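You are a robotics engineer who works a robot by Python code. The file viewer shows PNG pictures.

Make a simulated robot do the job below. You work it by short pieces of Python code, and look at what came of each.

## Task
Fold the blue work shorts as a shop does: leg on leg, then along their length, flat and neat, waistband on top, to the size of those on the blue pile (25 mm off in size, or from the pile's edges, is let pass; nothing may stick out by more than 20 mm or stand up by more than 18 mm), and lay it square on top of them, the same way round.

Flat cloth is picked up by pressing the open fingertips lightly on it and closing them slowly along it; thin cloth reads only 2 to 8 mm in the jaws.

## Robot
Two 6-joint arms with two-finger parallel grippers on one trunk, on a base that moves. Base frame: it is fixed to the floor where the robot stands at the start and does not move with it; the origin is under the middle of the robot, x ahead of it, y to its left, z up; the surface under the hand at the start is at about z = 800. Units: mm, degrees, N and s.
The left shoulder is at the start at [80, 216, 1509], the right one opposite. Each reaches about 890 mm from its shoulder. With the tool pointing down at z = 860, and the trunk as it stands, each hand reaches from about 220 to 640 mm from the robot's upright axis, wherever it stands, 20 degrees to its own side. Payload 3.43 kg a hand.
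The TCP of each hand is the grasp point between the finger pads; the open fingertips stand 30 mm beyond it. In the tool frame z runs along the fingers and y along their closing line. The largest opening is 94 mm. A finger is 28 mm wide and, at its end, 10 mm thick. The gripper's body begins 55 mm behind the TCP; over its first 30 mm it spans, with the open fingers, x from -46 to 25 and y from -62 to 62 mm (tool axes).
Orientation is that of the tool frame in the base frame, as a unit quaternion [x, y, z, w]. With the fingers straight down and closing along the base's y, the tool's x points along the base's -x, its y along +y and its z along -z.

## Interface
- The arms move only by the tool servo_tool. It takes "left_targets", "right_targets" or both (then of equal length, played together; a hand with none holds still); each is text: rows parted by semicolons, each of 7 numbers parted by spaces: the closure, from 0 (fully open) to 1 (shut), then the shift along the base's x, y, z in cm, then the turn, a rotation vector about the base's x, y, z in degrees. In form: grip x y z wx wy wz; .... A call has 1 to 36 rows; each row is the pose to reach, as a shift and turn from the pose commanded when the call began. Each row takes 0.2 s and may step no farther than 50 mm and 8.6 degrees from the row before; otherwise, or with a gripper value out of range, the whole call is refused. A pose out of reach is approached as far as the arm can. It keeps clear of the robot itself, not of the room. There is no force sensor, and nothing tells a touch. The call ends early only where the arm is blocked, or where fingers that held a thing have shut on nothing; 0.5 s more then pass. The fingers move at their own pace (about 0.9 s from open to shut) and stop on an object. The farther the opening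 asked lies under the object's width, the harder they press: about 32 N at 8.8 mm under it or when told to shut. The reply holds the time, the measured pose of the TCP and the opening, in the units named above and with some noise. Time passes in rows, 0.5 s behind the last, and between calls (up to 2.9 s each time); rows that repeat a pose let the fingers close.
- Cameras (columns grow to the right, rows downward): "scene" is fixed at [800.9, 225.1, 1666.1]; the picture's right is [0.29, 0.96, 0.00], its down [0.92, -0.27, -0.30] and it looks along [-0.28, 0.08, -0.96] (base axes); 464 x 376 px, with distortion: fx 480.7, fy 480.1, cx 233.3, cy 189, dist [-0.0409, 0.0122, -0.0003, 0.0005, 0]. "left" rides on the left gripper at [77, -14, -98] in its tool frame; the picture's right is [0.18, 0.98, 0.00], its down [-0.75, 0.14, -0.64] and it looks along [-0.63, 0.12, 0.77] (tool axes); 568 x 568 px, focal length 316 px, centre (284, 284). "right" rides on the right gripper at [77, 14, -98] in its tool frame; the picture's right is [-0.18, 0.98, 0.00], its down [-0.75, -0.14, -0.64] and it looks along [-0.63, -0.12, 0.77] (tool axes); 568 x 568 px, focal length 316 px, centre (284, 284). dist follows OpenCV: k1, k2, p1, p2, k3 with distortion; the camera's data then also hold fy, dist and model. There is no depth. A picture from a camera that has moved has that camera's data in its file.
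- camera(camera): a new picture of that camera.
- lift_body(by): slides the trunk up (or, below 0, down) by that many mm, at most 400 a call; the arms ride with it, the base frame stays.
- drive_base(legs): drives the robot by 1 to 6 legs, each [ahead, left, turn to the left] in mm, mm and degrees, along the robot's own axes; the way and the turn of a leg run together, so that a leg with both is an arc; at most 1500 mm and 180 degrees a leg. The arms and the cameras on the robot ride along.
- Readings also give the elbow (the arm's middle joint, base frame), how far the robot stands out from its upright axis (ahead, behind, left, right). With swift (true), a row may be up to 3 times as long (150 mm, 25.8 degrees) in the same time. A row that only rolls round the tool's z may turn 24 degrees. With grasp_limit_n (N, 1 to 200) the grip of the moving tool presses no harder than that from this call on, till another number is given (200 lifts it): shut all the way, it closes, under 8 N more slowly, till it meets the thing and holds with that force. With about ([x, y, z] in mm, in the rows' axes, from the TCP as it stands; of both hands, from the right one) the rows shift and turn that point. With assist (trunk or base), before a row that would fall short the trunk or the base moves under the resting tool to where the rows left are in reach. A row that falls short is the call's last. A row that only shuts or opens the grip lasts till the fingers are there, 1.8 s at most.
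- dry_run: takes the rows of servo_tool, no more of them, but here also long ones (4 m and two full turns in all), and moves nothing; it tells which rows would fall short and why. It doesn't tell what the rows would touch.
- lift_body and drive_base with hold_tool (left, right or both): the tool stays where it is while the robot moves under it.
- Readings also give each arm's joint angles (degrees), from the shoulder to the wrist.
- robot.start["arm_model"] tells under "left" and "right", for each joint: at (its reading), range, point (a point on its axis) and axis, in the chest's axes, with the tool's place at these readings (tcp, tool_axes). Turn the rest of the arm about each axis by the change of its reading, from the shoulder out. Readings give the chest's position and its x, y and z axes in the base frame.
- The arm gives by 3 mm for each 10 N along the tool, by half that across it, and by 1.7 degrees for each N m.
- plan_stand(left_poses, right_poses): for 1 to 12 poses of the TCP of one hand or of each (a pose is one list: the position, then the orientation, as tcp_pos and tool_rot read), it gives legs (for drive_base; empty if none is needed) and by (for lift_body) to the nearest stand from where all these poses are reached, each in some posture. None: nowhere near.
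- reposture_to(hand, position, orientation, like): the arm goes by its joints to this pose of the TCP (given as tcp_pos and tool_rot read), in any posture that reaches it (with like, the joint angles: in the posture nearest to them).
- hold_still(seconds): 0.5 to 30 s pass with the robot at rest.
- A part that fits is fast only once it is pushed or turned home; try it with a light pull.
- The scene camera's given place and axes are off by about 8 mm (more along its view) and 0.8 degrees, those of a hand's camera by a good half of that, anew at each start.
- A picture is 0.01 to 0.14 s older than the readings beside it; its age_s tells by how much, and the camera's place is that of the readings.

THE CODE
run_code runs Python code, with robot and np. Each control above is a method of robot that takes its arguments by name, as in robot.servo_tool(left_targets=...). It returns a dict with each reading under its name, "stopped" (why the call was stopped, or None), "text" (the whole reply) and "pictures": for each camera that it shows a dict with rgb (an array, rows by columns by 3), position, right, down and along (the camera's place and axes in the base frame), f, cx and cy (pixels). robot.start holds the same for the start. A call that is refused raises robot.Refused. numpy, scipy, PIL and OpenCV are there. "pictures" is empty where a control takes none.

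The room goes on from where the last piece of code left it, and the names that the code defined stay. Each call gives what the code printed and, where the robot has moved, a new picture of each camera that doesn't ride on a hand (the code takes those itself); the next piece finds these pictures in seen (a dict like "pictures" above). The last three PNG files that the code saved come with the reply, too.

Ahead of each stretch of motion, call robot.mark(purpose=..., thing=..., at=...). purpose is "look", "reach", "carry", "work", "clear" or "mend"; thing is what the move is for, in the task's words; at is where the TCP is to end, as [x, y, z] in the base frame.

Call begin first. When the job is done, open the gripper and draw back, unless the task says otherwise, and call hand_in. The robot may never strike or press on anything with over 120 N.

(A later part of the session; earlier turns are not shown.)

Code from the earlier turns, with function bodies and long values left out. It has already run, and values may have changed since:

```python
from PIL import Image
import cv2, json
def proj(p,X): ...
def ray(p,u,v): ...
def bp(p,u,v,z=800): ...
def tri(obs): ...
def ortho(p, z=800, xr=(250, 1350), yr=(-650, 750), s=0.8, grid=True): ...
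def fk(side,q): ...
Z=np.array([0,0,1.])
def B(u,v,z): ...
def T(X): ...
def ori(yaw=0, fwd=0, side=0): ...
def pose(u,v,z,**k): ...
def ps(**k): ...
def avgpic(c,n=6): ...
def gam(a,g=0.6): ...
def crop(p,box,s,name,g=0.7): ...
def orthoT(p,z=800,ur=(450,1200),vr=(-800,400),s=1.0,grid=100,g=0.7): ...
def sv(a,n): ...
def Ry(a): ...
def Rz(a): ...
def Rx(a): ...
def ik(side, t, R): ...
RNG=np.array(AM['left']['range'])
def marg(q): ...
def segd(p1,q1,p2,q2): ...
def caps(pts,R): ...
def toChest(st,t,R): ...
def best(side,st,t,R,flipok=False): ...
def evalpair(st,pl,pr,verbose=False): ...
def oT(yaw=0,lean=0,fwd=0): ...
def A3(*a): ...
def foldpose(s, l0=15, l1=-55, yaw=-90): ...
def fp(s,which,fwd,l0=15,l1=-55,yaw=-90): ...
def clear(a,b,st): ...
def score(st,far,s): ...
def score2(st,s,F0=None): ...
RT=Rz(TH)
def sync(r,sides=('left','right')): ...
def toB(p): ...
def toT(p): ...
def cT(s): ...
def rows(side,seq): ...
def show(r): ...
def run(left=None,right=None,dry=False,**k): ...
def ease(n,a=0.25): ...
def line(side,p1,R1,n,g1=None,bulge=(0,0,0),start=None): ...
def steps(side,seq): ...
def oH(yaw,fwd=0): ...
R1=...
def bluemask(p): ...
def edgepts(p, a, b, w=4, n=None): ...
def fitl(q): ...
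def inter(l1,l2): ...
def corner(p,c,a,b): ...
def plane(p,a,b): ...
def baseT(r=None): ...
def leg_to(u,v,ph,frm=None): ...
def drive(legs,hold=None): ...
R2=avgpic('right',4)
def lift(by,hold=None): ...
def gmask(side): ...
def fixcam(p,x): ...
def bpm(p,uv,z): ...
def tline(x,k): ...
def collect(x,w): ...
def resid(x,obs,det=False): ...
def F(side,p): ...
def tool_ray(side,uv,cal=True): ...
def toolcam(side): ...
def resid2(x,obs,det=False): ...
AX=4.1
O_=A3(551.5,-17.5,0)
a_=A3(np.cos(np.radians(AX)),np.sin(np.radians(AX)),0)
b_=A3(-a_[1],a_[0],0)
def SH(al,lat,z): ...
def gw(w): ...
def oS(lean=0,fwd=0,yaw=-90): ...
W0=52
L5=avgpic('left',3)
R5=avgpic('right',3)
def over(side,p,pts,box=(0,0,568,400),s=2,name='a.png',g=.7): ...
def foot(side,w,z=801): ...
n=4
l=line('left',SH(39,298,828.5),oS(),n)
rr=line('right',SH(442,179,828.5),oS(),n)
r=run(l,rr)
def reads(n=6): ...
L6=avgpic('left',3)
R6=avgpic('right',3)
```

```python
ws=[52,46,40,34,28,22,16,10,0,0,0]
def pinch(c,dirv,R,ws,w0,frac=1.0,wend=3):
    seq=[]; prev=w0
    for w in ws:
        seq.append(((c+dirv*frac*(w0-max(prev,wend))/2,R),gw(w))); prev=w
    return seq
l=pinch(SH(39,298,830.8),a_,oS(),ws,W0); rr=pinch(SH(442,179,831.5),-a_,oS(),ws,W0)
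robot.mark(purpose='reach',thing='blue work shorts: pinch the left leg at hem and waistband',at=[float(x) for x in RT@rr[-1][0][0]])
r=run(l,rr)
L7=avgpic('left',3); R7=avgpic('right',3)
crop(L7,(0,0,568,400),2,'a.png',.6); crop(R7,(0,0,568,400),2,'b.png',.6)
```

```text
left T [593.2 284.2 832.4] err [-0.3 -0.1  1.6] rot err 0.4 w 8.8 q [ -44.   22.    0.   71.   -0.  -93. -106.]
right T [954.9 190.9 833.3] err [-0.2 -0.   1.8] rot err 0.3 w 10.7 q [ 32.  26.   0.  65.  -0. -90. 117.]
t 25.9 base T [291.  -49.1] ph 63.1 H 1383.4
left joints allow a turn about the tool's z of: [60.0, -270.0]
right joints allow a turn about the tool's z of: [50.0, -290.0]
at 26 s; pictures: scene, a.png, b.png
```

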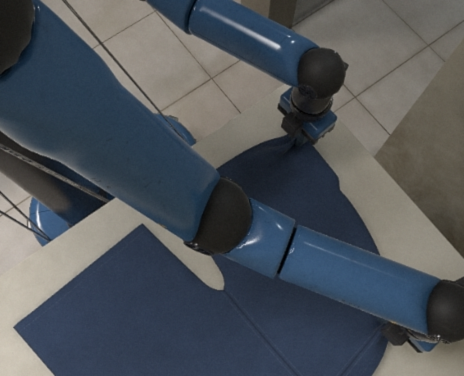

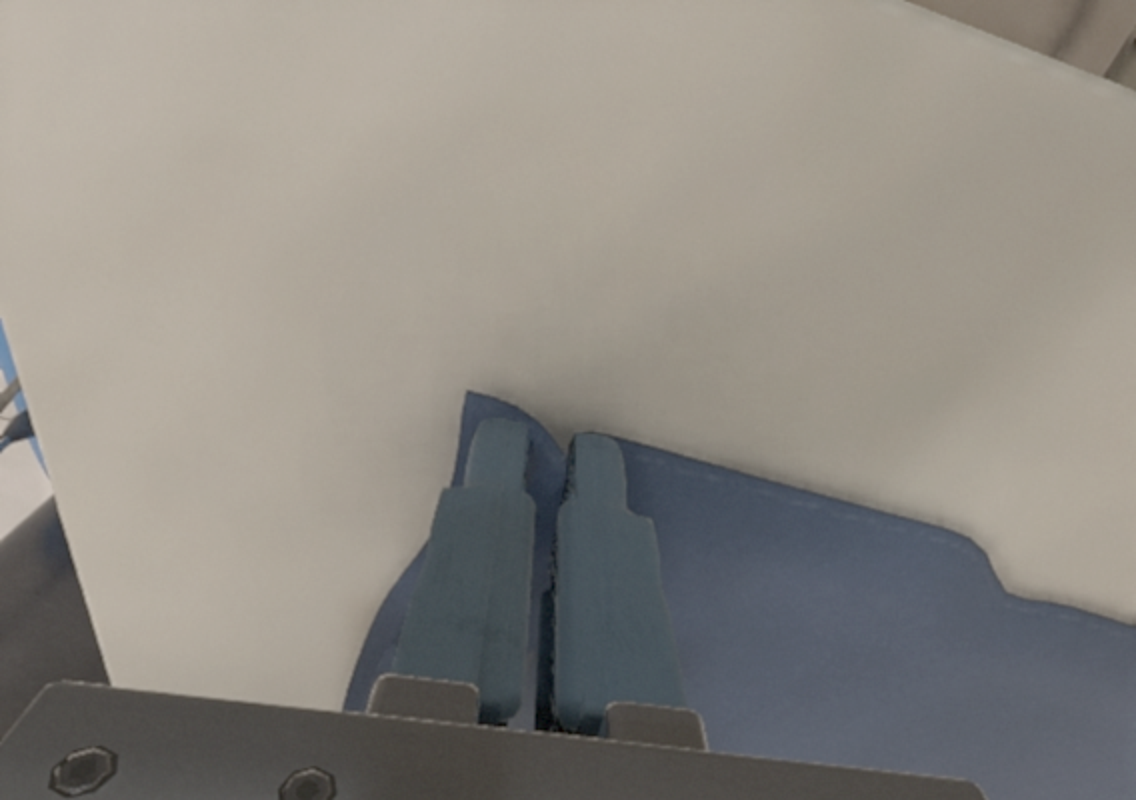

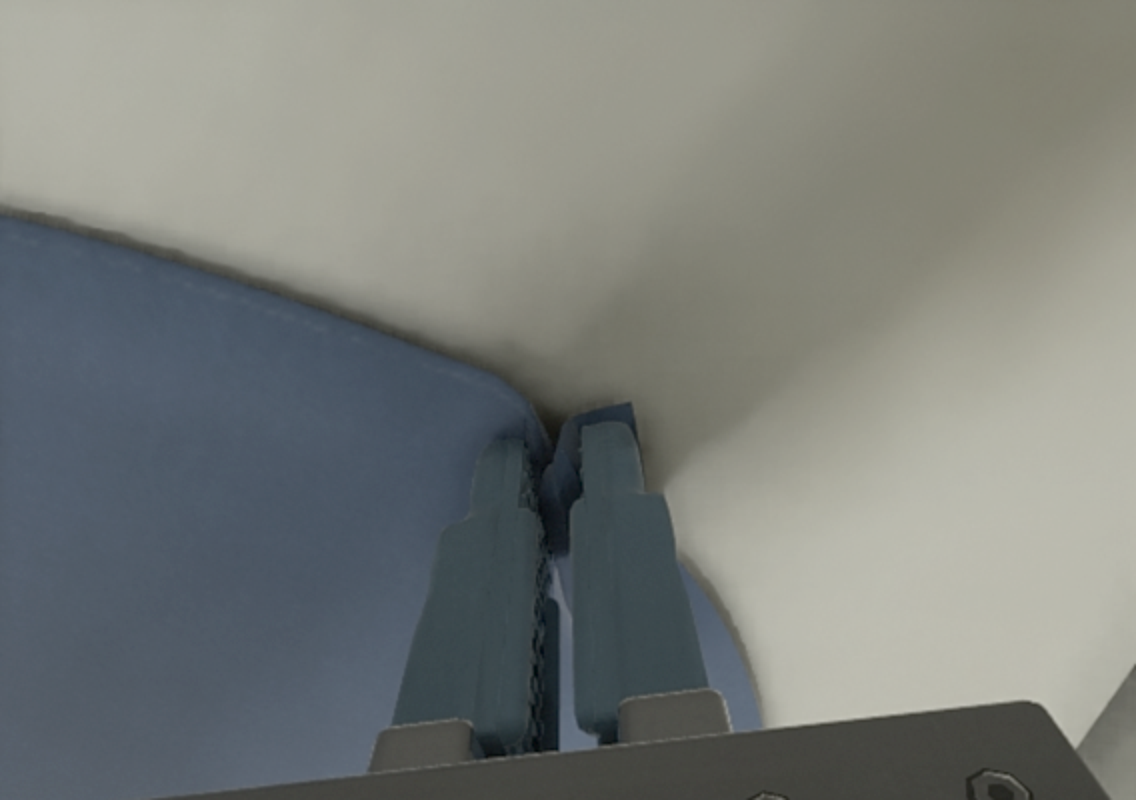

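```python
def arc(s,which,fwd,lean=None,l1=-48):
    al,lat,h=((63.5,298,278),(417.5,179,166))[which]; th=np.pi*s
    tip=SH(al,lat*np.cos(th),802+h*np.sin(th)+10*s**2); R=oS(l1*s if lean is None else lean,fwd); return (tip-30*R[:,2],R)
def sc(st,pl,pr):
    a=best('left',st,*pl); b=best('right',st,*pr)
    if a is None or b is None: return (-99 if a is None else int(a[0]),-99 if b is None else int(b[0]),0)
    return int(a[0]),int(b[0]),int(clear(a,b,st))
stA=(291,-49,63.1,1383)
for s in (.1,.2,.3,.35,.4,.45):
    print(s,[(f,g,sc(stA,arc(s,0,f),arc(s,1,g))) for f,g in((20,10),(35,15),(45,20),(45,35))])
print()
for s in (.38,.42):
  for st in [(295,v,ph,1383) for v,ph in((-150,62),(-250,61),(-350,60),(-450,59),(-500,58),(-500,63),(-550,63))]:
    print(s,st,[(f,g,sc(st,arc(s,0,f),arc(s,1,g))) for f,g in((35,15),(45,20),(45,35))])
print()
for st in [(300,-450,55,1383),(300,-450,60,1383),(300,-500,58,1383),(300,-500,63,1383),(300,-550,63,1383)]:
    print(st,[(s,sc(st,arc(s,0,f),arc(s,1,g))) for s,f,g in((.5,45,20),(.6,45,10),(.7,45,0),(.8,40,0),(.9,25,0),(1,10,0),(1,0,0))])
```

```text
0.1 [(20, 10, (24, 23, 109)), (35, 15, (39, 27, 106)), (45, 20, (38, 31, 107)), (45, 35, (38, 46, 107))]
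0.2 [(20, 10, (11, 16, 96)), (35, 15, (27, 20, 96)), (45, 20, (25, 25, 97)), (45, 35, (25, 39, 97))]
0.3 [(20, 10, (0, 10, 44)), (35, 15, (16, 14, 60)), (45, 20, (19, 19, 66)), (45, 35, (19, 31, 65))]
0.35 [(20, 10, (-4, 7, 0)), (35, 15, (10, 11, 18)), (45, 20, (19, 16, 31)), (45, 35, (19, 28, 21))]
0.4 [(20, 10, (-7, 5, -49)), (35, 15, (6, 9, -23)), (45, 20, (17, 14, -9)), (45, 35, (17, 27, -23))]
0.45 [(20, 10, (-8, 3, -98)), (35, 15, (3, 8, -58)), (45, 20, (13, 12, -48)), (45, 35, (13, 26, -67))]

0.38 (295, -150, 62, 1383) [(35, 15, (11, 15, 74)), (45, 20, (16, 19, 76)), (45, 35, (16, 33, 76))]
0.38 (295, -250, 61, 1383) [(35, 15, (15, 21, 110)), (45, 20, (17, 24, 105)), (45, 35, (17, 38, 105))]
0.38 (295, -350, 60, 1383) [(35, 15, (18, 29, 150)), (45, 20, (24, 32, 136)), (45, 35, (24, 41, 136))]
0.38 (295, -450, 59, 1383) [(35, 15, (22, 14, 200)), (45, 20, (32, 20, 184)), (45, 35, (32, 32, 181))]
0.38 (295, -500, 58, 1383) [(35, 15, (24, -99, 0)), (45, 20, (34, -99, 0)), (45, 35, (34, 5, 181))]
0.38 (295, -500, 63, 1383) [(35, 15, (26, -99, 0)), (45, 20, (36, 4, 208)), (45, 35, (36, 17, 181))]
0.38 (295, -550, 63, 1383) [(35, 15, (30, -99, 0)), (45, 20, (38, -99, 0)), (45, 35, (38, -99, 0))]
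0.42 (295, -150, 62, 1383) [(35, 15, (8, 14, 37)), (45, 20, (17, 18, 51)), (45, 35, (17, 31, 45))]
0.42 (295, -250, 61, 1383) [(35, 15, (12, 19, 97)), (45, 20, (16, 23, 96)), (45, 35, (16, 37, 96))]
0.42 (295, -350, 60, 1383) [(35, 15, (16, 27, 135)), (45, 20, (20, 30, 123)), (45, 35, (20, 42, 123))]
0.42 (295, -450, 59, 1383) [(35, 15, (20, 27, 182)), (45, 20, (29, 34, 166)), (45, 35, (29, 36, 166))]
0.42 (295, -500, 58, 1383) [(35, 15, (22, 0, 207)), (45, 20, (32, 7, 192)), (45, 35, (32, 21, 177))]
0.42 (295, -500, 63, 1383) [(35, 15, (24, 12, 207)), (45, 20, (34, 18, 192)), (45, 35, (34, 32, 175))]
0.42 (295, -550, 63, 1383) [(35, 15, (27, -99, 0)), (45, 20, (36, -99, 0)), (45, 35, (36, 6, 177))]

(300, -450, 55, 1383) [(0.5, (18, 39, 130)), (0.6, (17, 31, 101)), (0.7, (25, 28, 63)), (0.8, (21, 31, 23)), (0.9, (15, 37, 0)), (1, (19, 23, 27)), (1, (8, 23, 14))]
(300, -450, 60, 1383) [(0.5, (22, 36, 130)), (0.6, (20, 29, 97)), (0.7, (27, 25, 54)), (0.8, (23, 29, 17)), (0.9, (17, 35, -4)), (1, (14, 28, 17)), (1, (3, 28, 8))]
(300, -500, 58, 1383) [(0.5, (25, 36, 151)), (0.6, (20, 36, 110)), (0.7, (25, 31, 85)), (0.8, (27, 35, 41)), (0.9, (19, 38, 11)), (1, (22, 17, 38)), (1, (14, 17, 24))]
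(300, -500, 63, 1383) [(0.5, (29, 40, 150)), (0.6, (24, 33, 107)), (0.7, (28, 29, 76)), (0.8, (29, 33, 33)), (0.9, (22, 39, 4)), (1, (21, 22, 28)), (1, (9, 22, 14))]
(300, -550, 63, 1383) [(0.5, (33, 22, 175)), (0.6, (27, 36, 123)), (0.7, (29, 35, 94)), (0.8, (33, 38, 58)), (0.9, (26, 31, 24)), (1, (27, 12, 46)), (1, (15, 12, 39))]
at 26 s; pictures: none, as the robot has not moved
```

```python
REST=np.hypot(354,119)
def pair(sl,sr,fl,fr,slack=4):
    (pl,Rl),(pr,Rr)=arc(sl,0,fl),arc(sr,1,fr)
    for _ in range(3):
        d=(pr+30*Rr[:,2])-(pl+30*Rl[:,2]); ex=np.linalg.norm(d)-(REST-slack)
        if ex>0: pl=pl+a_*ex/2; pr=pr-a_*ex/2
    return (pl,Rl),(pr,Rr)
n=15; l=[];rr=[]
for e in ease(n,.3):
    a,b=pair(.35*e,.46*e,45*e,30*e,slack=6*min(1,3*e)); l.append((a,1)); rr.append((b,1))
print(steps('left',l),steps('right',rr)); print([sc(stA,a[0],b[0]) for a,b in zip(l,rr)])
print([sc((295,v,63,1383),l[-1][0],rr[-1][0]) for v in(-150,-250,-350,-450,-500,-530,-550)])
r=run(l,rr,dry=True)
if 'short' not in r['text']:
    robot.mark(purpose='work',thing='blue work shorts: fold the left leg onto the right leg',at=[float(x) for x in RT@arc(1,0,10)[0]])
    r=run(l,rr)
    L8=avgpic('left',2); R8=avgpic('right',2)
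    crop(L8,(0,0,568,400),2,'a.png',.6); crop(R8,(0,0,568,400),2,'b.png',.6)
```

```text
(np.float64(29.969960212004246), np.float64(4.574511253565407)) (np.float64(24.839779511262666), np.float64(3.5474437374275634))
[(22, 24, 135), (21, 23, 132), (20, 22, 128), (19, 21, 122), (18, 19, 115), (17, 18, 108), (17, 18, 102), (17, 18, 96), (18, 18, 91), (19, 19, 82), (20, 20, 70), (21, 21, 51), (20, 22, 37), (20, 22, 28), (20, 22, 26)]
[(18, 27, 87), (22, 31, 111), (31, 36, 148), (36, 40, 200), (38, 37, 218), (40, 30, 227), (41, 19, 227)]
left hand would fall short: row 10, 11, 12, 13, 14, 15 (row 10: the arm would meet the robot's body; short by 29.0 mm and 4.0 degrees; no clear posture reaches the last pose from here; it does with the base -71.0 mm ahead and -71.0 to the left; with assist the robot looks for a place from which the rows are in reach)
at 26 s; pictures: scene
```

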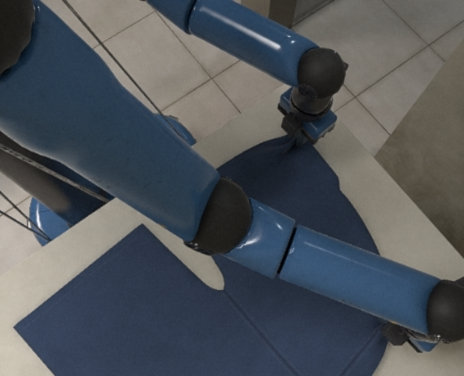

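```python
def dry(l=None,rr=None):
    a={}
    if l: a['left_targets']=rows('left',l)
    if rr: a['right_targets']=rows('right',rr)
    return robot.dry_run(**a)['text']
def part1(sl,sr,fl,fr,n=15):
    l=[];rr=[]
    for e in ease(n,.3):
        a,b=pair(sl*e,sr*e,fl*e,fr*e,slack=6*min(1,3*e)); l.append((a,1)); rr.append((b,1))
    return l,rr
def wristC(side,st,p):
    t,R=toChest(st,*p); return t-205*R[:,2]
for sl,sr,fl in((.35,.46,45),(.35,.46,30),(.35,.46,25),(.3,.46,25),(.3,.46,45),(.35,.6,30)):
    l,rr=part1(sl,sr,fl,30); print(sl,sr,fl,sc(stA,l[-1][0],rr[-1][0]),'\n   both',dry(l,rr)[:130],'\n   left',dry(l)[:130])
    print('   ',[wristC('left',stA,l[i][0]) for i in(8,9,10,11,14)])
```

```text
0.35 0.46 45 (20, 22, 26) 
   both left hand would fall short: row 10, 11, 12, 13, 14, 15 (row 10: the arm would meet the robot's body; short by 29.0 mm and 4.0 degr 
   left left hand would fall short: row 10, 11, 12, 13, 14, 15 (row 10: the arm would meet the robot's body; short by 29.0 mm and 4.0 degr
    [array([ 280.1,  -86.9, -197.9]), array([ 249.2,  -89.7, -186.7]), array([ 217.9,  -94.3, -178.9]), array([ 192.1,  -99.3, -175. ]), array([ 158.1, -107.5, -173. ])]
0.35 0.46 30 (5, 22, 7) 
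   both left hand would fall short: row 10, 11, 12, 13, 14, 15 (row 10: the arm would meet the robot's body; short by 30.0 mm and 3.0 degr 
   left left hand would fall short: row 10, 11, 12, 13, 14, 15 (row 10: the arm would meet the robot's body; short by 30.0 mm and 3.0 degr
    [array([ 298.4, -117.3, -182.1]), array([ 269.4, -123.3, -166.1]), array([ 239.7, -130.6, -153.3]), array([ 215. , -137.4, -145. ]), array([ 182.1, -147.4, -137.2])]
0.35 0.46 25 (0, 22, 5) 
   both left hand would fall short: row 10, 11, 12, 13, 14, 15 (row 10: the arm would meet the robot's body; short by 32.0 mm and 3.0 degr 
   left left hand would fall short: row 10, 11, 12, 13, 14, 15 (row 10: the arm would meet the robot's body; short by 32.0 mm and 3.0 degr
    [array([ 304.7, -127.8, -178.1]), array([ 276.6, -135.2, -161. ]), array([ 247.6, -143.6, -146.9]), array([ 223.3, -151.3, -137.5]), array([ 191.1, -162.3, -128.2])]
0.3 0.46 25 (5, 22, 54) 
   both left hand would fall short: row 11, 12, 13, 14, 15 (row 11: the arm would meet the robot's body; short by 23.0 mm and 2.0 degrees; 
   left left hand would fall short: row 11, 12, 13, 14, 15 (row 11: the arm would meet the robot's body; short by 23.0 mm and 2.0 degrees;
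    [array([ 326.8, -116.9, -199.4]), array([ 304.2, -121.5, -183.3]), array([ 281. , -127.2, -169.3]), array([ 261.6, -132.6, -159.6]), array([ 235.6, -140.6, -148.9])]
0.3 0.46 45 (21, 22, 67) 
   both left hand would fall short: row 11, 12, 13, 14, 15 (row 11: the arm would meet the robot's body; short by 20.0 mm and 4.0 degrees; 
   left left hand would fall short: row 11, 12, 13, 14, 15 (row 11: the arm would meet the robot's body; short by 20.0 mm and 4.0 degrees;
    [array([ 302.1,  -75.7, -219.3]), array([ 276.7,  -75.7, -209.1]), array([ 251.1,  -77.5, -201.6]), array([ 230. ,  -80.1, -197.4]), array([ 202.2,  -85.1, -194.2])]
0.35 0.6 30 (7, 16, 10) 
   both left hand would fall short: row 10, 11, 12, 13, 14, 15 (row 10: the arm would meet the robot's body; short by 32.0 mm and 3.0 degr 
   left left hand would fall short: row 10, 11, 12, 13, 14, 15 (row 10: the arm would meet the robot's body; short by 32.0 mm and 3.0 degr
    [array([ 302.5, -124.2, -182.1]), array([ 274.9, -132.4, -166.1]), array([ 246.6, -142. , -153.3]), array([ 223.1, -150.9, -145. ]), array([ 191.9, -163.7, -137.2])]
at 26 s; pictures: scene
```

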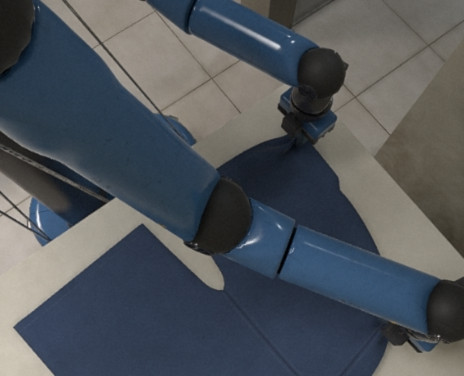

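```python
def fromChest(st,t,R):
    u0,v0,ph,H=st; Q=Rz(np.radians(ph)); return Q@t+A3(u0,v0,H),Q@R
for q2,q4,q6 in((0,110,-100),(15,95,-100),(30,70,-90),(45,45,-80),(60,40,-90),(-15,115,-90)):
    seq=[]
    q1s=list(range(-44,-92,-3))
    for q1 in q1s:
        t,R,_=fk('left',[q1,q2,0,q4,0,q6,-106]); seq.append((fromChest(stA,t,R),1))
    tx=dry(seq); import re
    m=re.search(r'\(row (\d+): ([^;]*)',tx); print(q2,q4,(q1s[int(m.group(1))-1],m.group(2)) if m else tx)
```

```text
0 110 (-62, "the arm would meet the robot's body")
15 95 (-59, "the arm would meet the robot's body")
30 70 (-59, "the arm would meet the robot's body")
45 45 (-59, "the arm would meet the robot's body")
60 40 (-56, "the arm would meet the robot's body")
-15 115 (-65, "the arm would meet the robot's body")
at 26 s; pictures: scene
```

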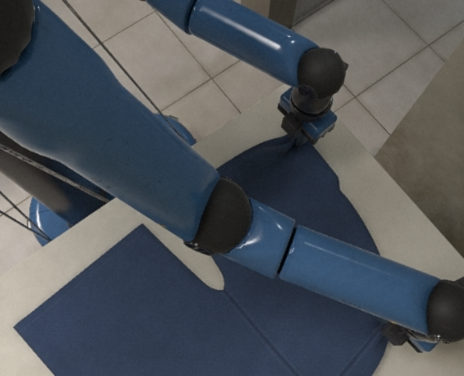

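```python
RNG[0,0]=-56
def bestpair(st,sl,sr,l1=-45):
    FL=(0,10,20) if sl>0.95 else (0,15,30,45); FR=(0,10,20) if sr>0.95 else (0,15,30,45)
    N=[(f,best('left',st,*arc(sl,0,f,l1=l1))) for f in FL]; Fa=[(f,best('right',st,*arc(sr,1,f,l1=l1))) for f in FR]
    N=[x for x in N if x[1] and x[1][0]>-15]; Fa=[x for x in Fa if x[1] and x[1][0]>-15]
    o=(-99,0,0)
    for f,a in N:
        for g,b in Fa:
            m=min(a[0],b[0])
            if m<=o[0]+1: continue
            m=min(m,clear(a,b,st)/3)
            if m>o[0]+1: o=(m,f,g)
    return (int(o[0]),o[1],o[2])
SS=(.2,.3,.4,.5,.6,.7,.8,.9,1)
for ph in (20,30,40,50,60):
    print('ph',ph)
    for v0 in (-50,-150,-250,-350,-450,-550,-650):
        print('%5d'%v0,' '.join('%3d/%2d/%2d'%bestpair((300,v0,ph,1383),s,min(1,s+.08*np.sin(np.pi*s))) for s in SS))
```

```text
ph 20
  -50   2/30/ 0  -1/30/ 0 -12/30/ 0 -99/ 0/ 0 -99/ 0/ 0 -99/ 0/ 0 -14/45/ 0 -99/ 0/ 0 -99/ 0/ 0
 -150   6/30/15  -3/30/ 0  -6/30/ 0 -13/45/ 0 -99/ 0/ 0 -99/ 0/ 0 -99/ 0/ 0  -1/45/ 0 -99/ 0/ 0
 -250 -99/ 0/ 0   1/30/15  -5/30/ 0  -4/45/ 0 -12/30/ 0 -99/ 0/ 0 -99/ 0/ 0 -99/ 0/ 0 -99/ 0/ 0
 -350 -99/ 0/ 0 -99/ 0/ 0   0/30/30  -5/30/15   0/45/ 0  -7/30/ 0 -12/30/ 0 -12/ 0/ 0  -9/ 0/20
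 -450 -99/ 0/ 0 -99/ 0/ 0 -99/ 0/ 0   0/30/45  -1/30/15   6/45/15   0/30/15  -6/30/30 -99/ 0/ 0
 -550 -99/ 0/ 0 -99/ 0/ 0 -99/ 0/ 0 -99/ 0/ 0 -99/ 0/ 0 -99/ 0/ 0 -99/ 0/ 0 -99/ 0/ 0 -99/ 0/ 0
 -650 -99/ 0/ 0 -99/ 0/ 0 -99/ 0/ 0 -99/ 0/ 0 -99/ 0/ 0 -99/ 0/ 0 -99/ 0/ 0 -99/ 0/ 0 -99/ 0/ 0
ph 30
  -50   8/30/ 0   3/30/ 0 -10/30/ 0 -99/ 0/ 0 -99/ 0/ 0 -99/ 0/ 0 -99/ 0/ 0 -99/ 0/ 0 -99/ 0/ 0
 -150  11/30/ 0   2/30/ 0   0/45/ 0 -11/30/ 0 -99/ 0/ 0 -99/ 0/ 0 -99/ 0/ 0 -99/ 0/ 0 -99/ 0/ 0
 -250  20/30/45   6/30/ 0   0/30/ 0   0/45/ 0 -10/30/ 0 -99/ 0/ 0 -99/ 0/ 0 -99/ 0/ 0 -99/ 0/ 0
 -350 -99/ 0/ 0  14/45/45   4/30/15   0/30/ 0   1/45/ 0  -9/30/ 0 -13/15/45 -17/ 0/ 0  -5/ 0/ 0
 -450 -99/ 0/ 0 -99/ 0/ 0   3/30/45   4/30/15   3/30/15   4/30/ 0  -5/15/ 0  -8/15/15  -7/ 0/20
 -550 -99/ 0/ 0 -99/ 0/ 0 -99/ 0/ 0 -99/ 0/ 0   6/30/45  11/30/45  11/30/45   2/30/45 -99/ 0/ 0
 -650 -99/ 0/ 0 -99/ 0/ 0 -99/ 0/ 0 -99/ 0/ 0 -99/ 0/ 0 -99/ 0/ 0 -99/ 0/ 0 -99/ 0/ 0 -99/ 0/ 0
ph 40
  -50  13/30/15   1/30/ 0 -14/30/ 0 -99/ 0/ 0 -99/ 0/ 0 -99/ 0/ 0 -99/ 0/ 0 -99/ 0/ 0 -99/ 0/ 0
 -150  17/30/ 0   8/30/ 0   0/45/ 0 -99/ 0/ 0 -99/ 0/ 0 -99/ 0/ 0 -99/ 0/ 0 -99/ 0/ 0 -99/ 0/ 0
 -250  24/45/30  11/30/ 0   2/30/ 0  -2/45/ 0 -99/ 0/ 0 -99/ 0/ 0 -99/ 0/ 0 -20/ 0/ 0 -99/ 0/ 0
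 -350 -99/ 0/ 0  20/45/30   7/45/ 0   3/45/ 0   0/30/ 0 -11/15/ 0 -99/ 0/ 0 -99/ 0/ 0   0/ 0/ 0
 -450 -99/ 0/ 0 -99/ 0/ 0  18/45/30   8/45/15   7/45/ 0   1/30/ 0  -7/15/ 0 -13/ 0/ 0 -10/ 0/ 0
 -550 -99/ 0/ 0 -99/ 0/ 0 -99/ 0/ 0   9/30/45  11/30/30  14/30/15   5/15/15  -1/15/15 -99/ 0/ 0
 -650 -99/ 0/ 0 -99/ 0/ 0 -99/ 0/ 0 -99/ 0/ 0 -99/ 0/ 0 -99/ 0/ 0 -99/ 0/ 0 -99/ 0/ 0 -99/ 0/ 0
ph 50
  -50  12/30/15  -3/30/ 0 -99/ 0/ 0 -99/ 0/ 0 -99/ 0/ 0 -99/ 0/ 0 -99/ 0/ 0 -99/ 0/ 0 -99/ 0/ 0
 -150  22/30/15  10/30/15  -3/30/ 0 -99/ 0/ 0 -99/ 0/ 0 -99/ 0/ 0 -99/ 0/ 0 -99/ 0/ 0 -99/ 0/ 0
 -250  30/45/15  16/45/ 0   8/45/ 0  -4/30/ 0 -99/ 0/ 0 -99/ 0/ 0 -99/ 0/ 0 -18/ 0/ 0 -99/ 0/ 0
 -350  17/30/45  27/45/15  14/45/ 0   9/45/ 0  -5/30/ 0 -99/ 0/ 0 -99/ 0/ 0 -99/ 0/ 0   0/10/ 0
 -450 -99/ 0/ 0  11/30/45  25/45/15  14/45/ 0  11/45/ 0  -3/15/ 0 -11/ 0/30 -99/ 0/ 0  -7/ 0/ 0
 -550 -99/ 0/ 0 -99/ 0/ 0 -99/ 0/ 0  25/45/30  18/45/15  11/30/ 0   0/15/ 0  -5/ 0/ 0  -9/ 0/10
 -650 -99/ 0/ 0 -99/ 0/ 0 -99/ 0/ 0 -99/ 0/ 0   5/15/45  16/30/45  13/15/45   5/30/45 -99/ 0/ 0
ph 60
  -50   5/45/ 0  -7/15/ 0 -99/ 0/ 0 -99/ 0/ 0 -99/ 0/ 0 -99/ 0/ 0 -99/ 0/ 0 -99/ 0/ 0 -99/ 0/ 0
 -150  24/45/30   9/45/15  -8/30/ 0 -99/ 0/ 0 -99/ 0/ 0 -99/ 0/ 0 -99/ 0/ 0 -99/ 0/ 0 -99/ 0/ 0
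 -250  37/45/30  23/45/30   8/45/ 0 -10/15/ 0 -99/ 0/ 0 -99/ 0/ 0 -99/ 0/ 0 -14/15/ 0 -99/ 0/ 0
 -350  30/45/30  34/45/30  21/45/15   5/30/ 0  -9/15/ 0 -99/ 0/ 0 -99/ 0/ 0 -99/ 0/ 0   0/20/ 0
 -450 -99/ 0/ 0  27/45/30  31/45/15  22/45/ 0   4/30/ 0  -8/ 0/ 0 -99/ 0/ 0 -99/ 0/ 0  -3/ 0/ 0
 -550 -99/ 0/ 0 -99/ 0/ 0  22/30/45  31/45/15  20/45/ 0   3/15/ 0  -6/ 0/ 0 -12/ 0/ 0  -8/ 0/ 0
 -650 -99/ 0/ 0 -99/ 0/ 0 -99/ 0/ 0   4/ 0/45  27/45/45  20/45/30   6/30/15  -1/ 0/15  -4/ 0/20
at 26 s; pictures: none, as the robot has not moved
```

```python
def bodylow(p):
    t,R=p; pts=[A3(x,y,z) for x in(-46,25) for y in(-62,62) for z in(-55,-85)]+[A3(100,y,z) for y in(-38,38) for z in(-75,-120)]
    return min((t+R@q)[2] for q in pts)
def endopts(st):
    N=[];Fa=[]
    for l1 in(-15,-30,-45):
        for f in(0,15,30,45):
            p=arc(1,0,f,l1=l1)
            if bodylow(p)>815:
                b=best('left',st,*p)
                if b and b[0]>0: N.append(((l1,f),b))
            p=arc(1,1,f,l1=l1)
            if bodylow(p)>815:
                b=best('right',st,*p)
                if b and b[0]>0: Fa.append(((l1,f),b))
    o={}
    for f,a in N:
        for g,b in Fa:
            k=max(f[0],g[0]); m=min(a[0],b[0],clear(a,b,st)/3)
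            if k not in o or m>o[k][0]: o[k]=(int(m),f,g)
    return o
out=[]
for H in(1283,1333,1383):
  for ph in range(40,96,10):
    for v0 in range(-800,-349,50):
        o=endopts((305,v0,ph,H))
        for k,v in o.items(): out.append((k,v[0],(v0,ph,H),v[1],v[2]))
for k in(-45,-30,-15):
    for x_ in sorted([o for o in out if o[0]==k],key=lambda o:-o[1])[:10]: print(x_)
    print()
crop(R1,(250,190,420,300),6,'a.png',.55); crop(R2,(0,170,140,290),6,'b.png',.55)
```

```text
(-45, 2, (-650, 50, 1283), (-45, 15), (-45, 15))
(-45, 1, (-600, 40, 1283), (-45, 15), (-45, 15))
(-45, 1, (-700, 60, 1283), (-45, 15), (-45, 15))
(-45, 1, (-350, 60, 1383), (-45, 15), (-45, 0))
(-45, 0, (-750, 70, 1283), (-45, 15), (-45, 15))
(-45, 0, (-650, 50, 1333), (-45, 15), (-45, 15))
(-45, 0, (-400, 60, 1383), (-45, 0), (-45, 0))
(-45, 0, (-650, 80, 1383), (-45, 0), (-45, 0))
(-45, -1, (-450, 70, 1383), (-45, 0), (-45, 0))
(-45, -1, (-500, 80, 1383), (-45, 0), (-45, 0))

(-30, 8, (-600, 40, 1283), (-30, 15), (-45, 15))
(-30, 8, (-650, 50, 1283), (-30, 30), (-45, 15))
(-30, 8, (-700, 60, 1283), (-30, 30), (-45, 15))
(-30, 8, (-600, 40, 1333), (-30, 15), (-30, 30))
(-30, 8, (-650, 50, 1333), (-30, 30), (-30, 30))
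(-30, 8, (-700, 60, 1333), (-30, 30), (-30, 30))
(-30, 7, (-750, 70, 1283), (-30, 30), (-45, 15))
(-30, 7, (-750, 70, 1333), (-30, 30), (-30, 30))
(-30, 5, (-800, 80, 1283), (-30, 30), (-45, 15))
(-30, 4, (-650, 40, 1283), (-45, 15), (-30, 30))

(-15, 19, (-650, 50, 1283), (-15, 45), (-30, 30))
(-15, 19, (-700, 60, 1283), (-15, 45), (-30, 30))
(-15, 17, (-750, 70, 1283), (-15, 45), (-30, 30))
(-15, 16, (-600, 40, 1283), (-15, 45), (-30, 30))
(-15, 14, (-800, 80, 1283), (-15, 45), (-30, 30))
(-15, 11, (-650, 60, 1283), (-15, 45), (-45, 15))
(-15, 11, (-700, 70, 1283), (-15, 45), (-45, 15))
(-15, 11, (-600, 40, 1333), (-15, 45), (-30, 30))
(-15, 11, (-650, 50, 1333), (-15, 45), (-30, 30))
(-15, 11, (-650, 60, 1333), (-15, 45), (-45, 15))
at 26 s; pictures: a.png, b.png
```

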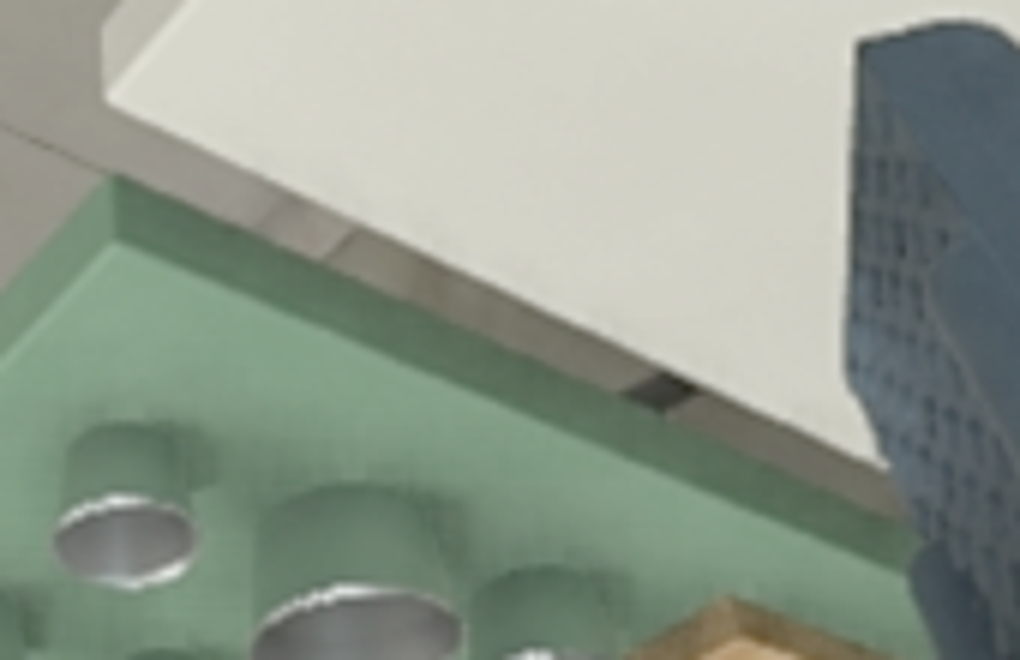

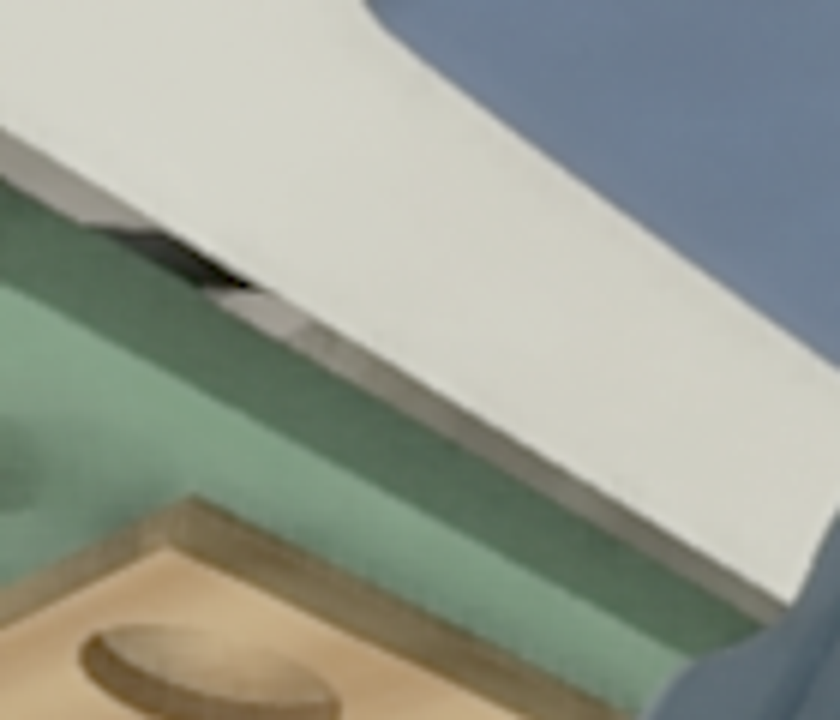

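```python
def hp(al,lat,h,lean,fwd):
    R=oS(lean,fwd); return (SH(al,lat,802+h)-30*R[:,2],R)
topL=hp(66,215,192,-10,40); topR=hp(415,115,118,-12,25)
print('A',sc(stA,topL,topR),best('left',stA,*topL)[1])
RIDE=200
midL=(topL[0]-b_*RIDE,topL[1]); midR=(topR[0]-b_*RIDE,topR[1])
stM=(291-b_[0]*RIDE,-49-b_[1]*RIDE,63.1,1383)
out=[]
for H in(1303,1343,1383):
  for ph in range(25,66,5):
    for v0 in range(-700,-399,25):
        st=(305,v0,ph,H); m0=sc((305,v0,ph,1383),midL,midR); m1=sc(st,midL,midR)
        mm=min(m0[0],m0[1],m0[2]/3,m1[0],m1[1],m1[2]/3)
        if mm<0: continue
        bb=None
        for fl in(15,30,40):
          for ll in (-20,-30):
            for fr,lr in((15,-40),(30,-30),(40,-20)):
                e=sc(st,hp(63.5,-262,22,ll,fl),hp(417.5,-140,22,lr,fr)); m=min(e[0],e[1],e[2]/3)
                if m<0: continue
                k=sc(st,hp(66,-175,185,-15,40),hp(415,-110,85,(lr-12)/2,(fr+25)/2)); m=min(m,k[0],k[1],k[2]/3,mm)
                if bb is None or m>bb[0]: bb=(round(m,1),st,(ll,fl,lr,fr),m0,m1,k,e)
        if bb: out.append(bb)
for H in(1303,1343,1383):
    for o in sorted([o for o in out if o[1][3]==H],key=lambda o:-o[0])[:5]: print(o)
```

```text
A (-1, 27, 88) [-57.6   0.6   0.  124.   -9.2 -84.6 -90.2]
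(6, (305, -625, 65, 1303), (-20, 40, -40, 15), (39, 9, 230), (28, 26, 169), (21, 41, 108), (6, 38, 82))
(5, (305, -600, 60, 1303), (-20, 30, -40, 15), (35, 10, 209), (24, 28, 147), (21, 42, 99), (5, 39, 84))
(4, (305, -500, 40, 1303), (-20, 15, -40, 15), (25, 13, 146), (14, 31, 93), (5, 42, 80), (4, 36, 38))
(4, (305, -525, 45, 1303), (-20, 15, -40, 15), (29, 13, 168), (16, 31, 103), (9, 42, 82), (4, 38, 45))
(4, (305, -550, 50, 1303), (-20, 15, -40, 15), (31, 13, 179), (18, 30, 115), (14, 42, 86), (4, 39, 51))
(6, (305, -625, 65, 1343), (-20, 40, -40, 15), (39, 9, 230), (33, 18, 198), (21, 34, 137), (6, 25, 101))
(5, (305, -600, 60, 1343), (-20, 30, -40, 15), (35, 10, 209), (30, 20, 176), (22, 36, 129), (5, 26, 99))
(4, (305, -500, 40, 1343), (-20, 15, -40, 15), (25, 13, 146), (21, 23, 126), (9, 36, 109), (4, 23, 42))
(4, (305, -525, 45, 1343), (-20, 15, -40, 15), (29, 13, 168), (22, 23, 134), (13, 36, 110), (4, 24, 48))
(4, (305, -550, 50, 1343), (-20, 15, -40, 15), (31, 13, 179), (24, 22, 145), (17, 37, 115), (4, 25, 53))
(6, (305, -625, 65, 1383), (-20, 40, -40, 15), (39, 9, 230), (39, 9, 230), (21, 23, 130), (6, 10, 101))
(5, (305, -600, 60, 1383), (-20, 30, -40, 15), (35, 10, 209), (35, 10, 209), (22, 24, 122), (5, 11, 99))
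(4, (305, -500, 40, 1383), (-20, 15, -40, 15), (25, 13, 146), (25, 13, 146), (14, 24, 109), (4, 8, 64))
(4, (305, -525, 45, 1383), (-20, 15, -40, 15), (29, 13, 168), (29, 13, 168), (18, 25, 109), (4, 10, 67))
(4, (305, -550, 50, 1383), (-20, 15, -40, 15), (31, 13, 179), (31, 13, 179), (22, 25, 111), (4, 11, 71))
at 26 s; pictures: none, as the robot has not moved
```

```python
n=12; l=[];rr=[]
t1=np.arccos(220/298); t2=np.arccos(115/179)
for e in ease(n,.3):
    l.append((hp(63.5+3*e,298*np.cos(t1*e),190/np.sin(t1)*np.sin(t1*e),-10*e,40*e),1))
    rr.append((hp(417.5-3*e,179*np.cos(t2*e),118/np.sin(t2)*np.sin(t2*e),-12*e,25*e),1))
print(steps('left',l),steps('right',rr),[round(np.linalg.norm(a[0][0]+30*a[0][1][:,2]-b[0][0]-30*b[0][1][:,2])) for a,b in zip(l,rr)],REST)
tx=dry(l,rr); print(tx)
if 'short' not in tx:
    robot.mark(purpose='work',thing='blue work shorts: fold the left leg onto the right leg',at=[float(x) for x in RT@hp(63.5,-262,22,-20,30)[0]])
    r=run(l,rr)
    L8=avgpic('left',2); R8=avgpic('right',2)
    crop(L8,(0,0,568,400),2,'a.png',.6); crop(R8,(0,0,568,400),2,'b.png',.6)
```

```text
(np.float64(24.582763587114226), np.float64(4.908375967221015)) (np.float64(16.99429817950111), np.float64(3.301222072505455)) [373, 373, 373, 372, 372, 371, 371, 371, 371, 371, 371, 371] 373.46619659615783
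every row is in reach
left T [ 583.3  200.6 1014. ] err [-0.3  0.5 -0.6] rot err 0.1 w 4.3 q [-57.   0.   0. 124.  -9. -84. -91.]
right T [944.  119.1 945.7] err [-0.8 -0.6 -0.9] rot err 0.3 w 10.5 q [ 40.   5.   0. 110.   4. -88. 107.]
t 28.7 base T [291.  -49.1] ph 63.1 H 1383.4
left joints allow a turn about the tool's z of: [80.0, -260.0]
right joints allow a turn about the tool's z of: [60.0, -280.0]
at 29 s; pictures: scene, a.png, b.png
```

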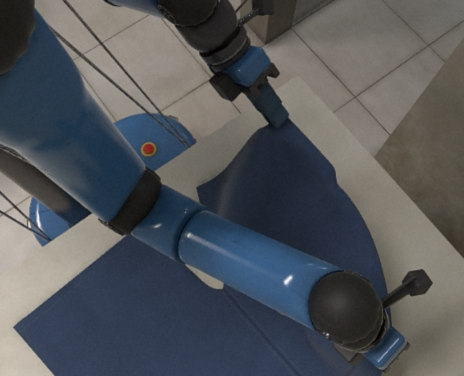

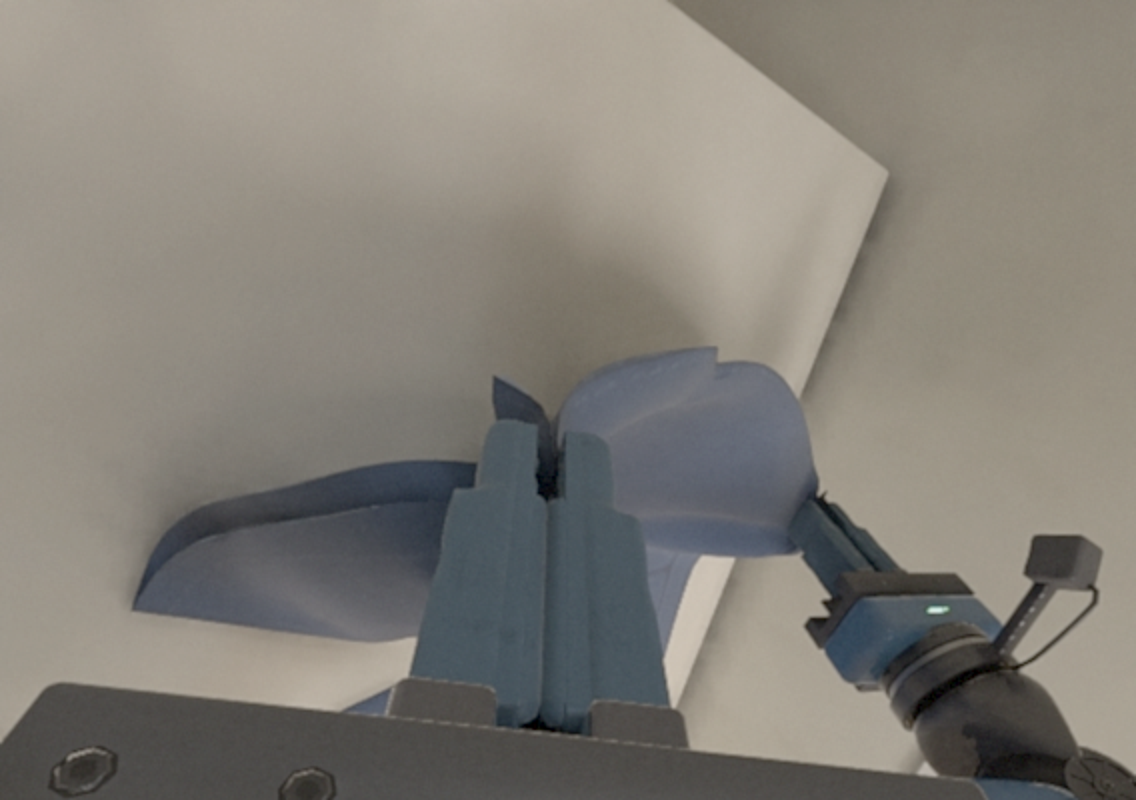

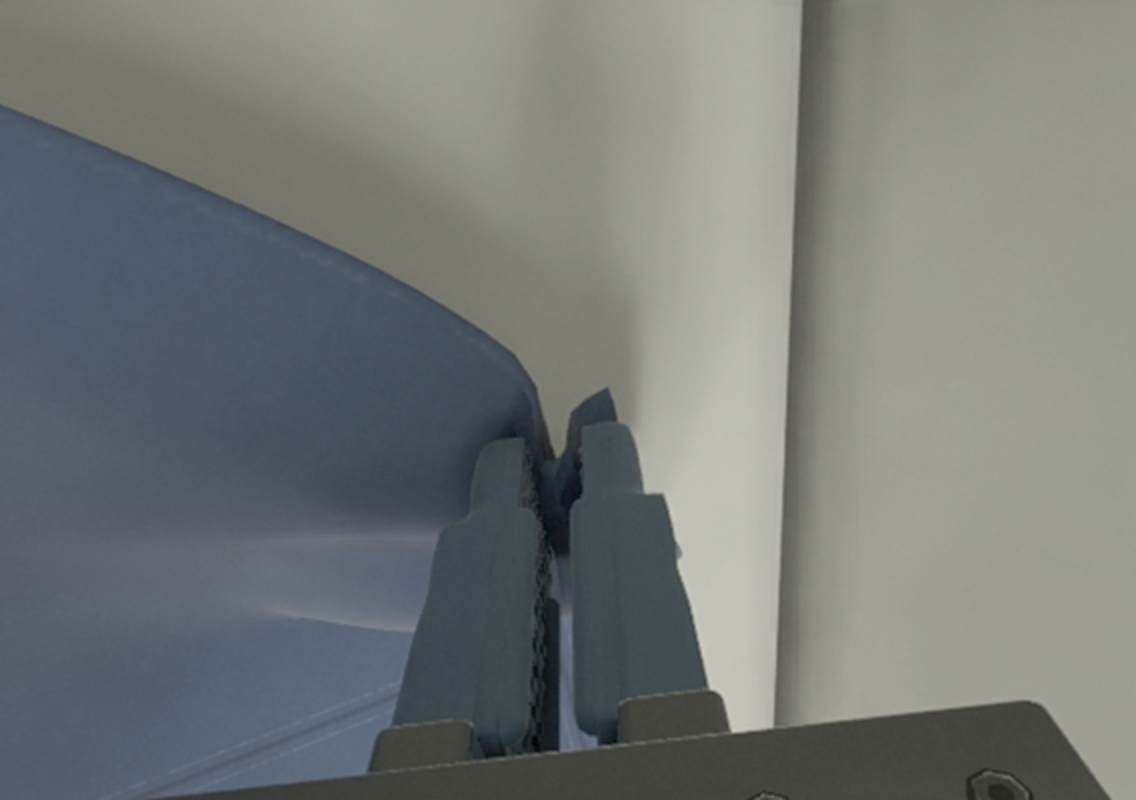

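```python
u0,v0,p0=baseT()
lg=leg_to(u0-b_[0]*200,v0-b_[1]*200,p0); print(lg)
r=drive([lg])
def SHi(X): d=np.asarray(X)-O_; return np.stack([d@a_,d@b_,d@Z],-1)
def tips():
    for s in('left','right'):
        p,R=cT(s); print(s,'tip (along,lat,z)',SHi(p+30*R[:,2]))
tips()
L8=avgpic('left',2); R8=avgpic('right',2)
crop(L8,(0,0,568,400),2,'a.png',.6); crop(R8,(0,0,568,400),2,'b.png',.6)
```

```text
[-171.4, -103.0, 0.0]
left T [ 598.3   -0.3 1014.3] err [  14.8 -200.4   -0.3] rot err 0.2 w 4.3 q [-57.   0.   0. 124.  -9. -84. -91.]
right T [959.  -80.8 946. ] err [  14.2 -200.5   -0.6] rot err 0.2 w 10.5 q [ 40.   5.   0. 110.   4. -88. 107.]
t 31.6 base T [ 307.8 -245.1] ph 63.1 H 1383.4
stands out: [490.0, 410.0, 380.0, 540.0]
left tip (along,lat,z) [ 66.9  19.1 991.7]
right tip (along,lat,z) [414.3 -86.  919.4]
at 32 s; pictures: scene, a.png, b.png
```

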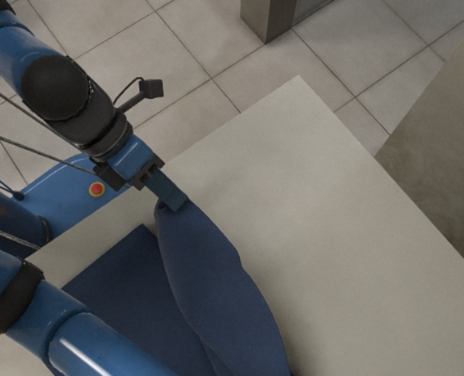

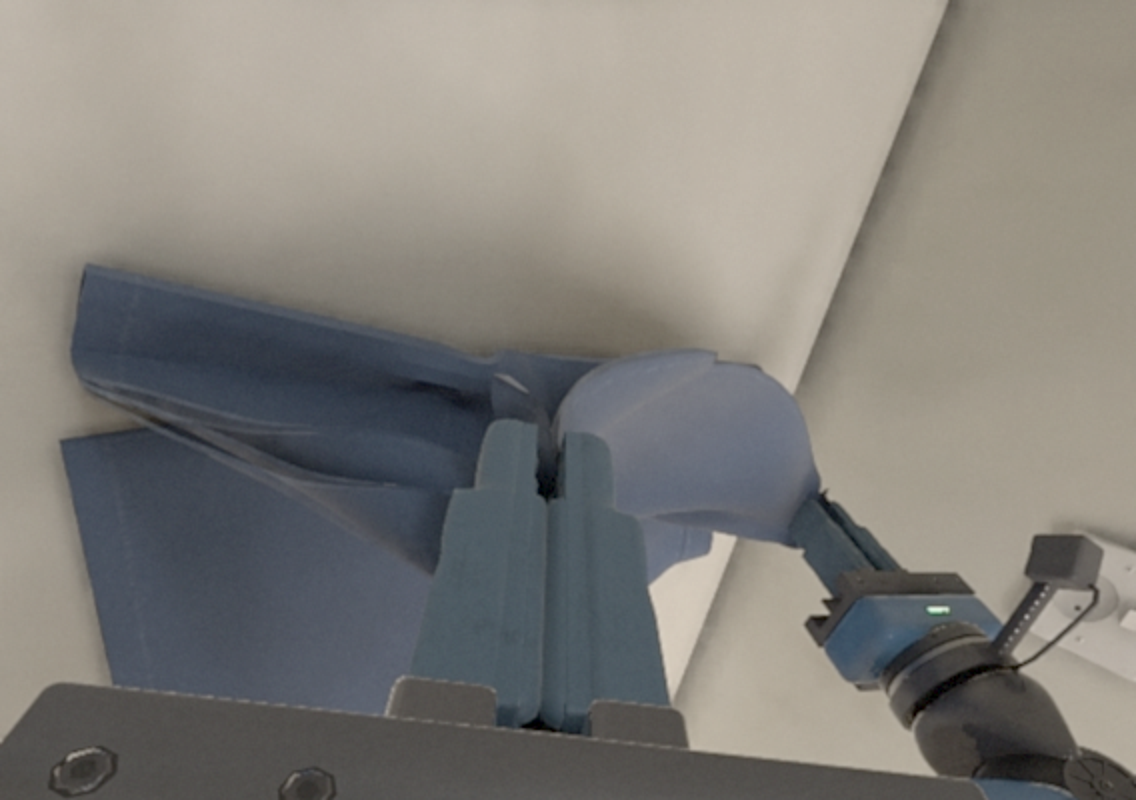

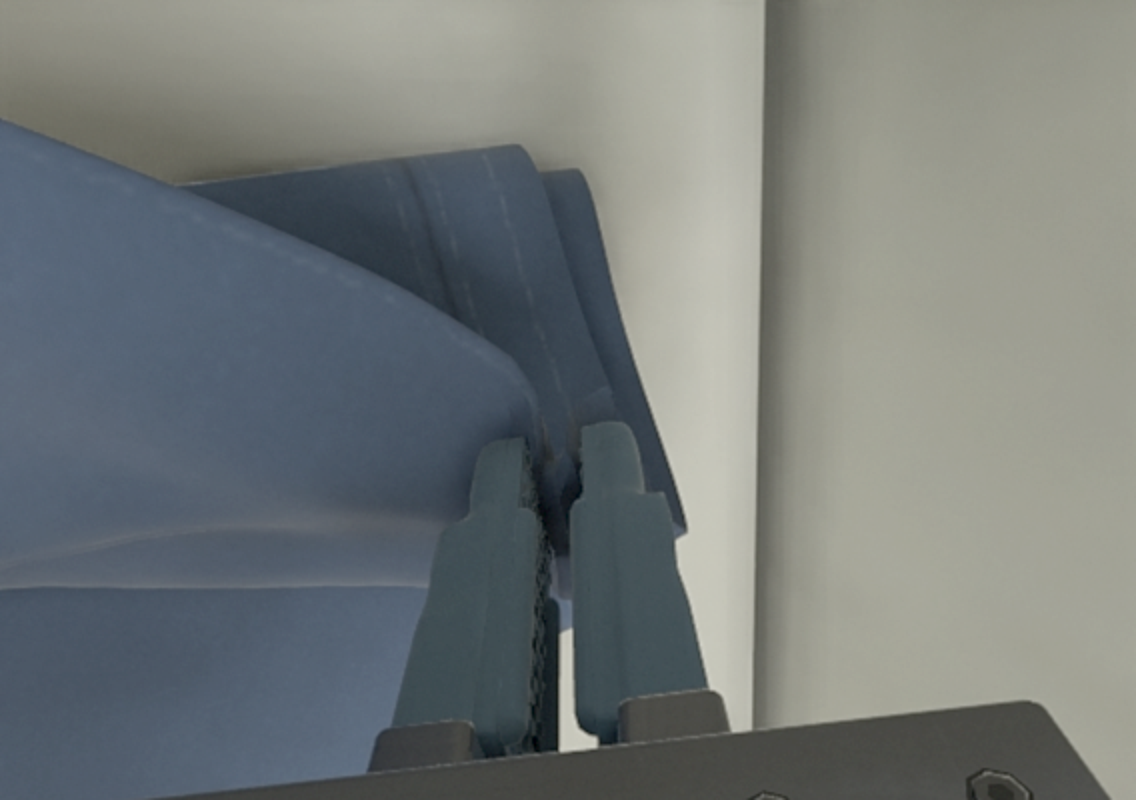

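```python
curL,curR=cT('left'),cT('right')
out=[]
for u0 in (310,):
 for H in(1283,1333,1383):
  for ph in range(40,86,5):
    for v0 in range(-800,-499,25):
        st=(u0,v0,ph,H); m1=sc(st,curL,curR); mm=min(m1[0],m1[1],m1[2]/3)
        if mm<2: continue
        N=[((ll,fl),best('left',st,*hp(63.5,-262,30,ll,fl))) for ll in(-25,-35,-45,-55) for fl in(0,15,30) if bodylow(hp(63.5,-262,30,ll,fl))>812]
        Fa=[((lr,fr),best('right',st,*hp(417.5,-142,30,lr,fr))) for lr in(-45,-55,-65) for fr in(0,15) if bodylow(hp(417.5,-142,30,lr,fr))>812]
        for f,a in N:
            if a is None or a[0]<0: continue
            for g,b in Fa:
                if b is None or b[0]<4: continue
                c=clear(a,b,st)
                if c>15: out.append((f[0]+g[0],st,f,g,int(a[0]),int(b[0]),int(c),m1))
for H in(1283,1333,1383):
    for o in sorted([o for o in out if o[1][3]==H],key=lambda o:(o[0],-min(o[4],o[5],o[6]/3)))[:6]: print(o)
    print()
```

```text
(-110, (310, -575, 45, 1283), (-45, 0), (-65, 0), 1, 5, 19, (14, 10, 100))
(-110, (310, -600, 50, 1283), (-45, 0), (-65, 0), 0, 6, 20, (17, 10, 115))
(-110, (310, -600, 50, 1283), (-45, 15), (-65, 0), 0, 6, 54, (17, 10, 115))
(-110, (310, -625, 55, 1283), (-45, 0), (-65, 0), 0, 7, 23, (21, 8, 133))
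(-110, (310, -625, 55, 1283), (-45, 15), (-65, 0), 0, 7, 56, (21, 8, 133))
(-110, (310, -675, 65, 1283), (-45, 30), (-65, 0), 0, 6, 73, (29, 5, 182))

(-90, (310, -550, 40, 1333), (-35, 0), (-55, 15), 5, 7, 18, (20, 2, 126))
(-90, (310, -550, 40, 1333), (-35, 15), (-55, 15), 3, 7, 52, (20, 2, 126))
(-90, (310, -575, 55, 1333), (-25, 0), (-65, 0), 2, 4, 51, (25, 26, 151))
(-90, (310, -575, 55, 1333), (-25, 15), (-65, 0), 2, 4, 89, (25, 26, 151))
(-90, (310, -600, 60, 1333), (-25, 15), (-65, 0), 2, 4, 92, (28, 25, 168))
(-90, (310, -600, 60, 1333), (-25, 30), (-65, 0), 2, 4, 95, (28, 25, 168))

(-120, (310, -525, 80, 1383), (-55, 0), (-65, 0), 2, 17, 17, (21, 33, 179))
(-120, (310, -575, 80, 1383), (-55, 0), (-65, 0), 1, 8, 38, (24, 37, 210))
(-120, (310, -550, 80, 1383), (-55, 0), (-65, 0), 1, 13, 25, (23, 35, 194))
(-110, (310, -625, 80, 1383), (-55, 0), (-55, 0), 2, 8, 53, (28, 34, 226))
(-110, (310, -600, 80, 1383), (-55, 0), (-55, 0), 1, 15, 33, (26, 36, 222))
(-110, (310, -575, 80, 1383), (-55, 0), (-55, 0), 1, 20, 19, (24, 37, 210))
at 32 s; pictures: none, as the robot has not moved
```

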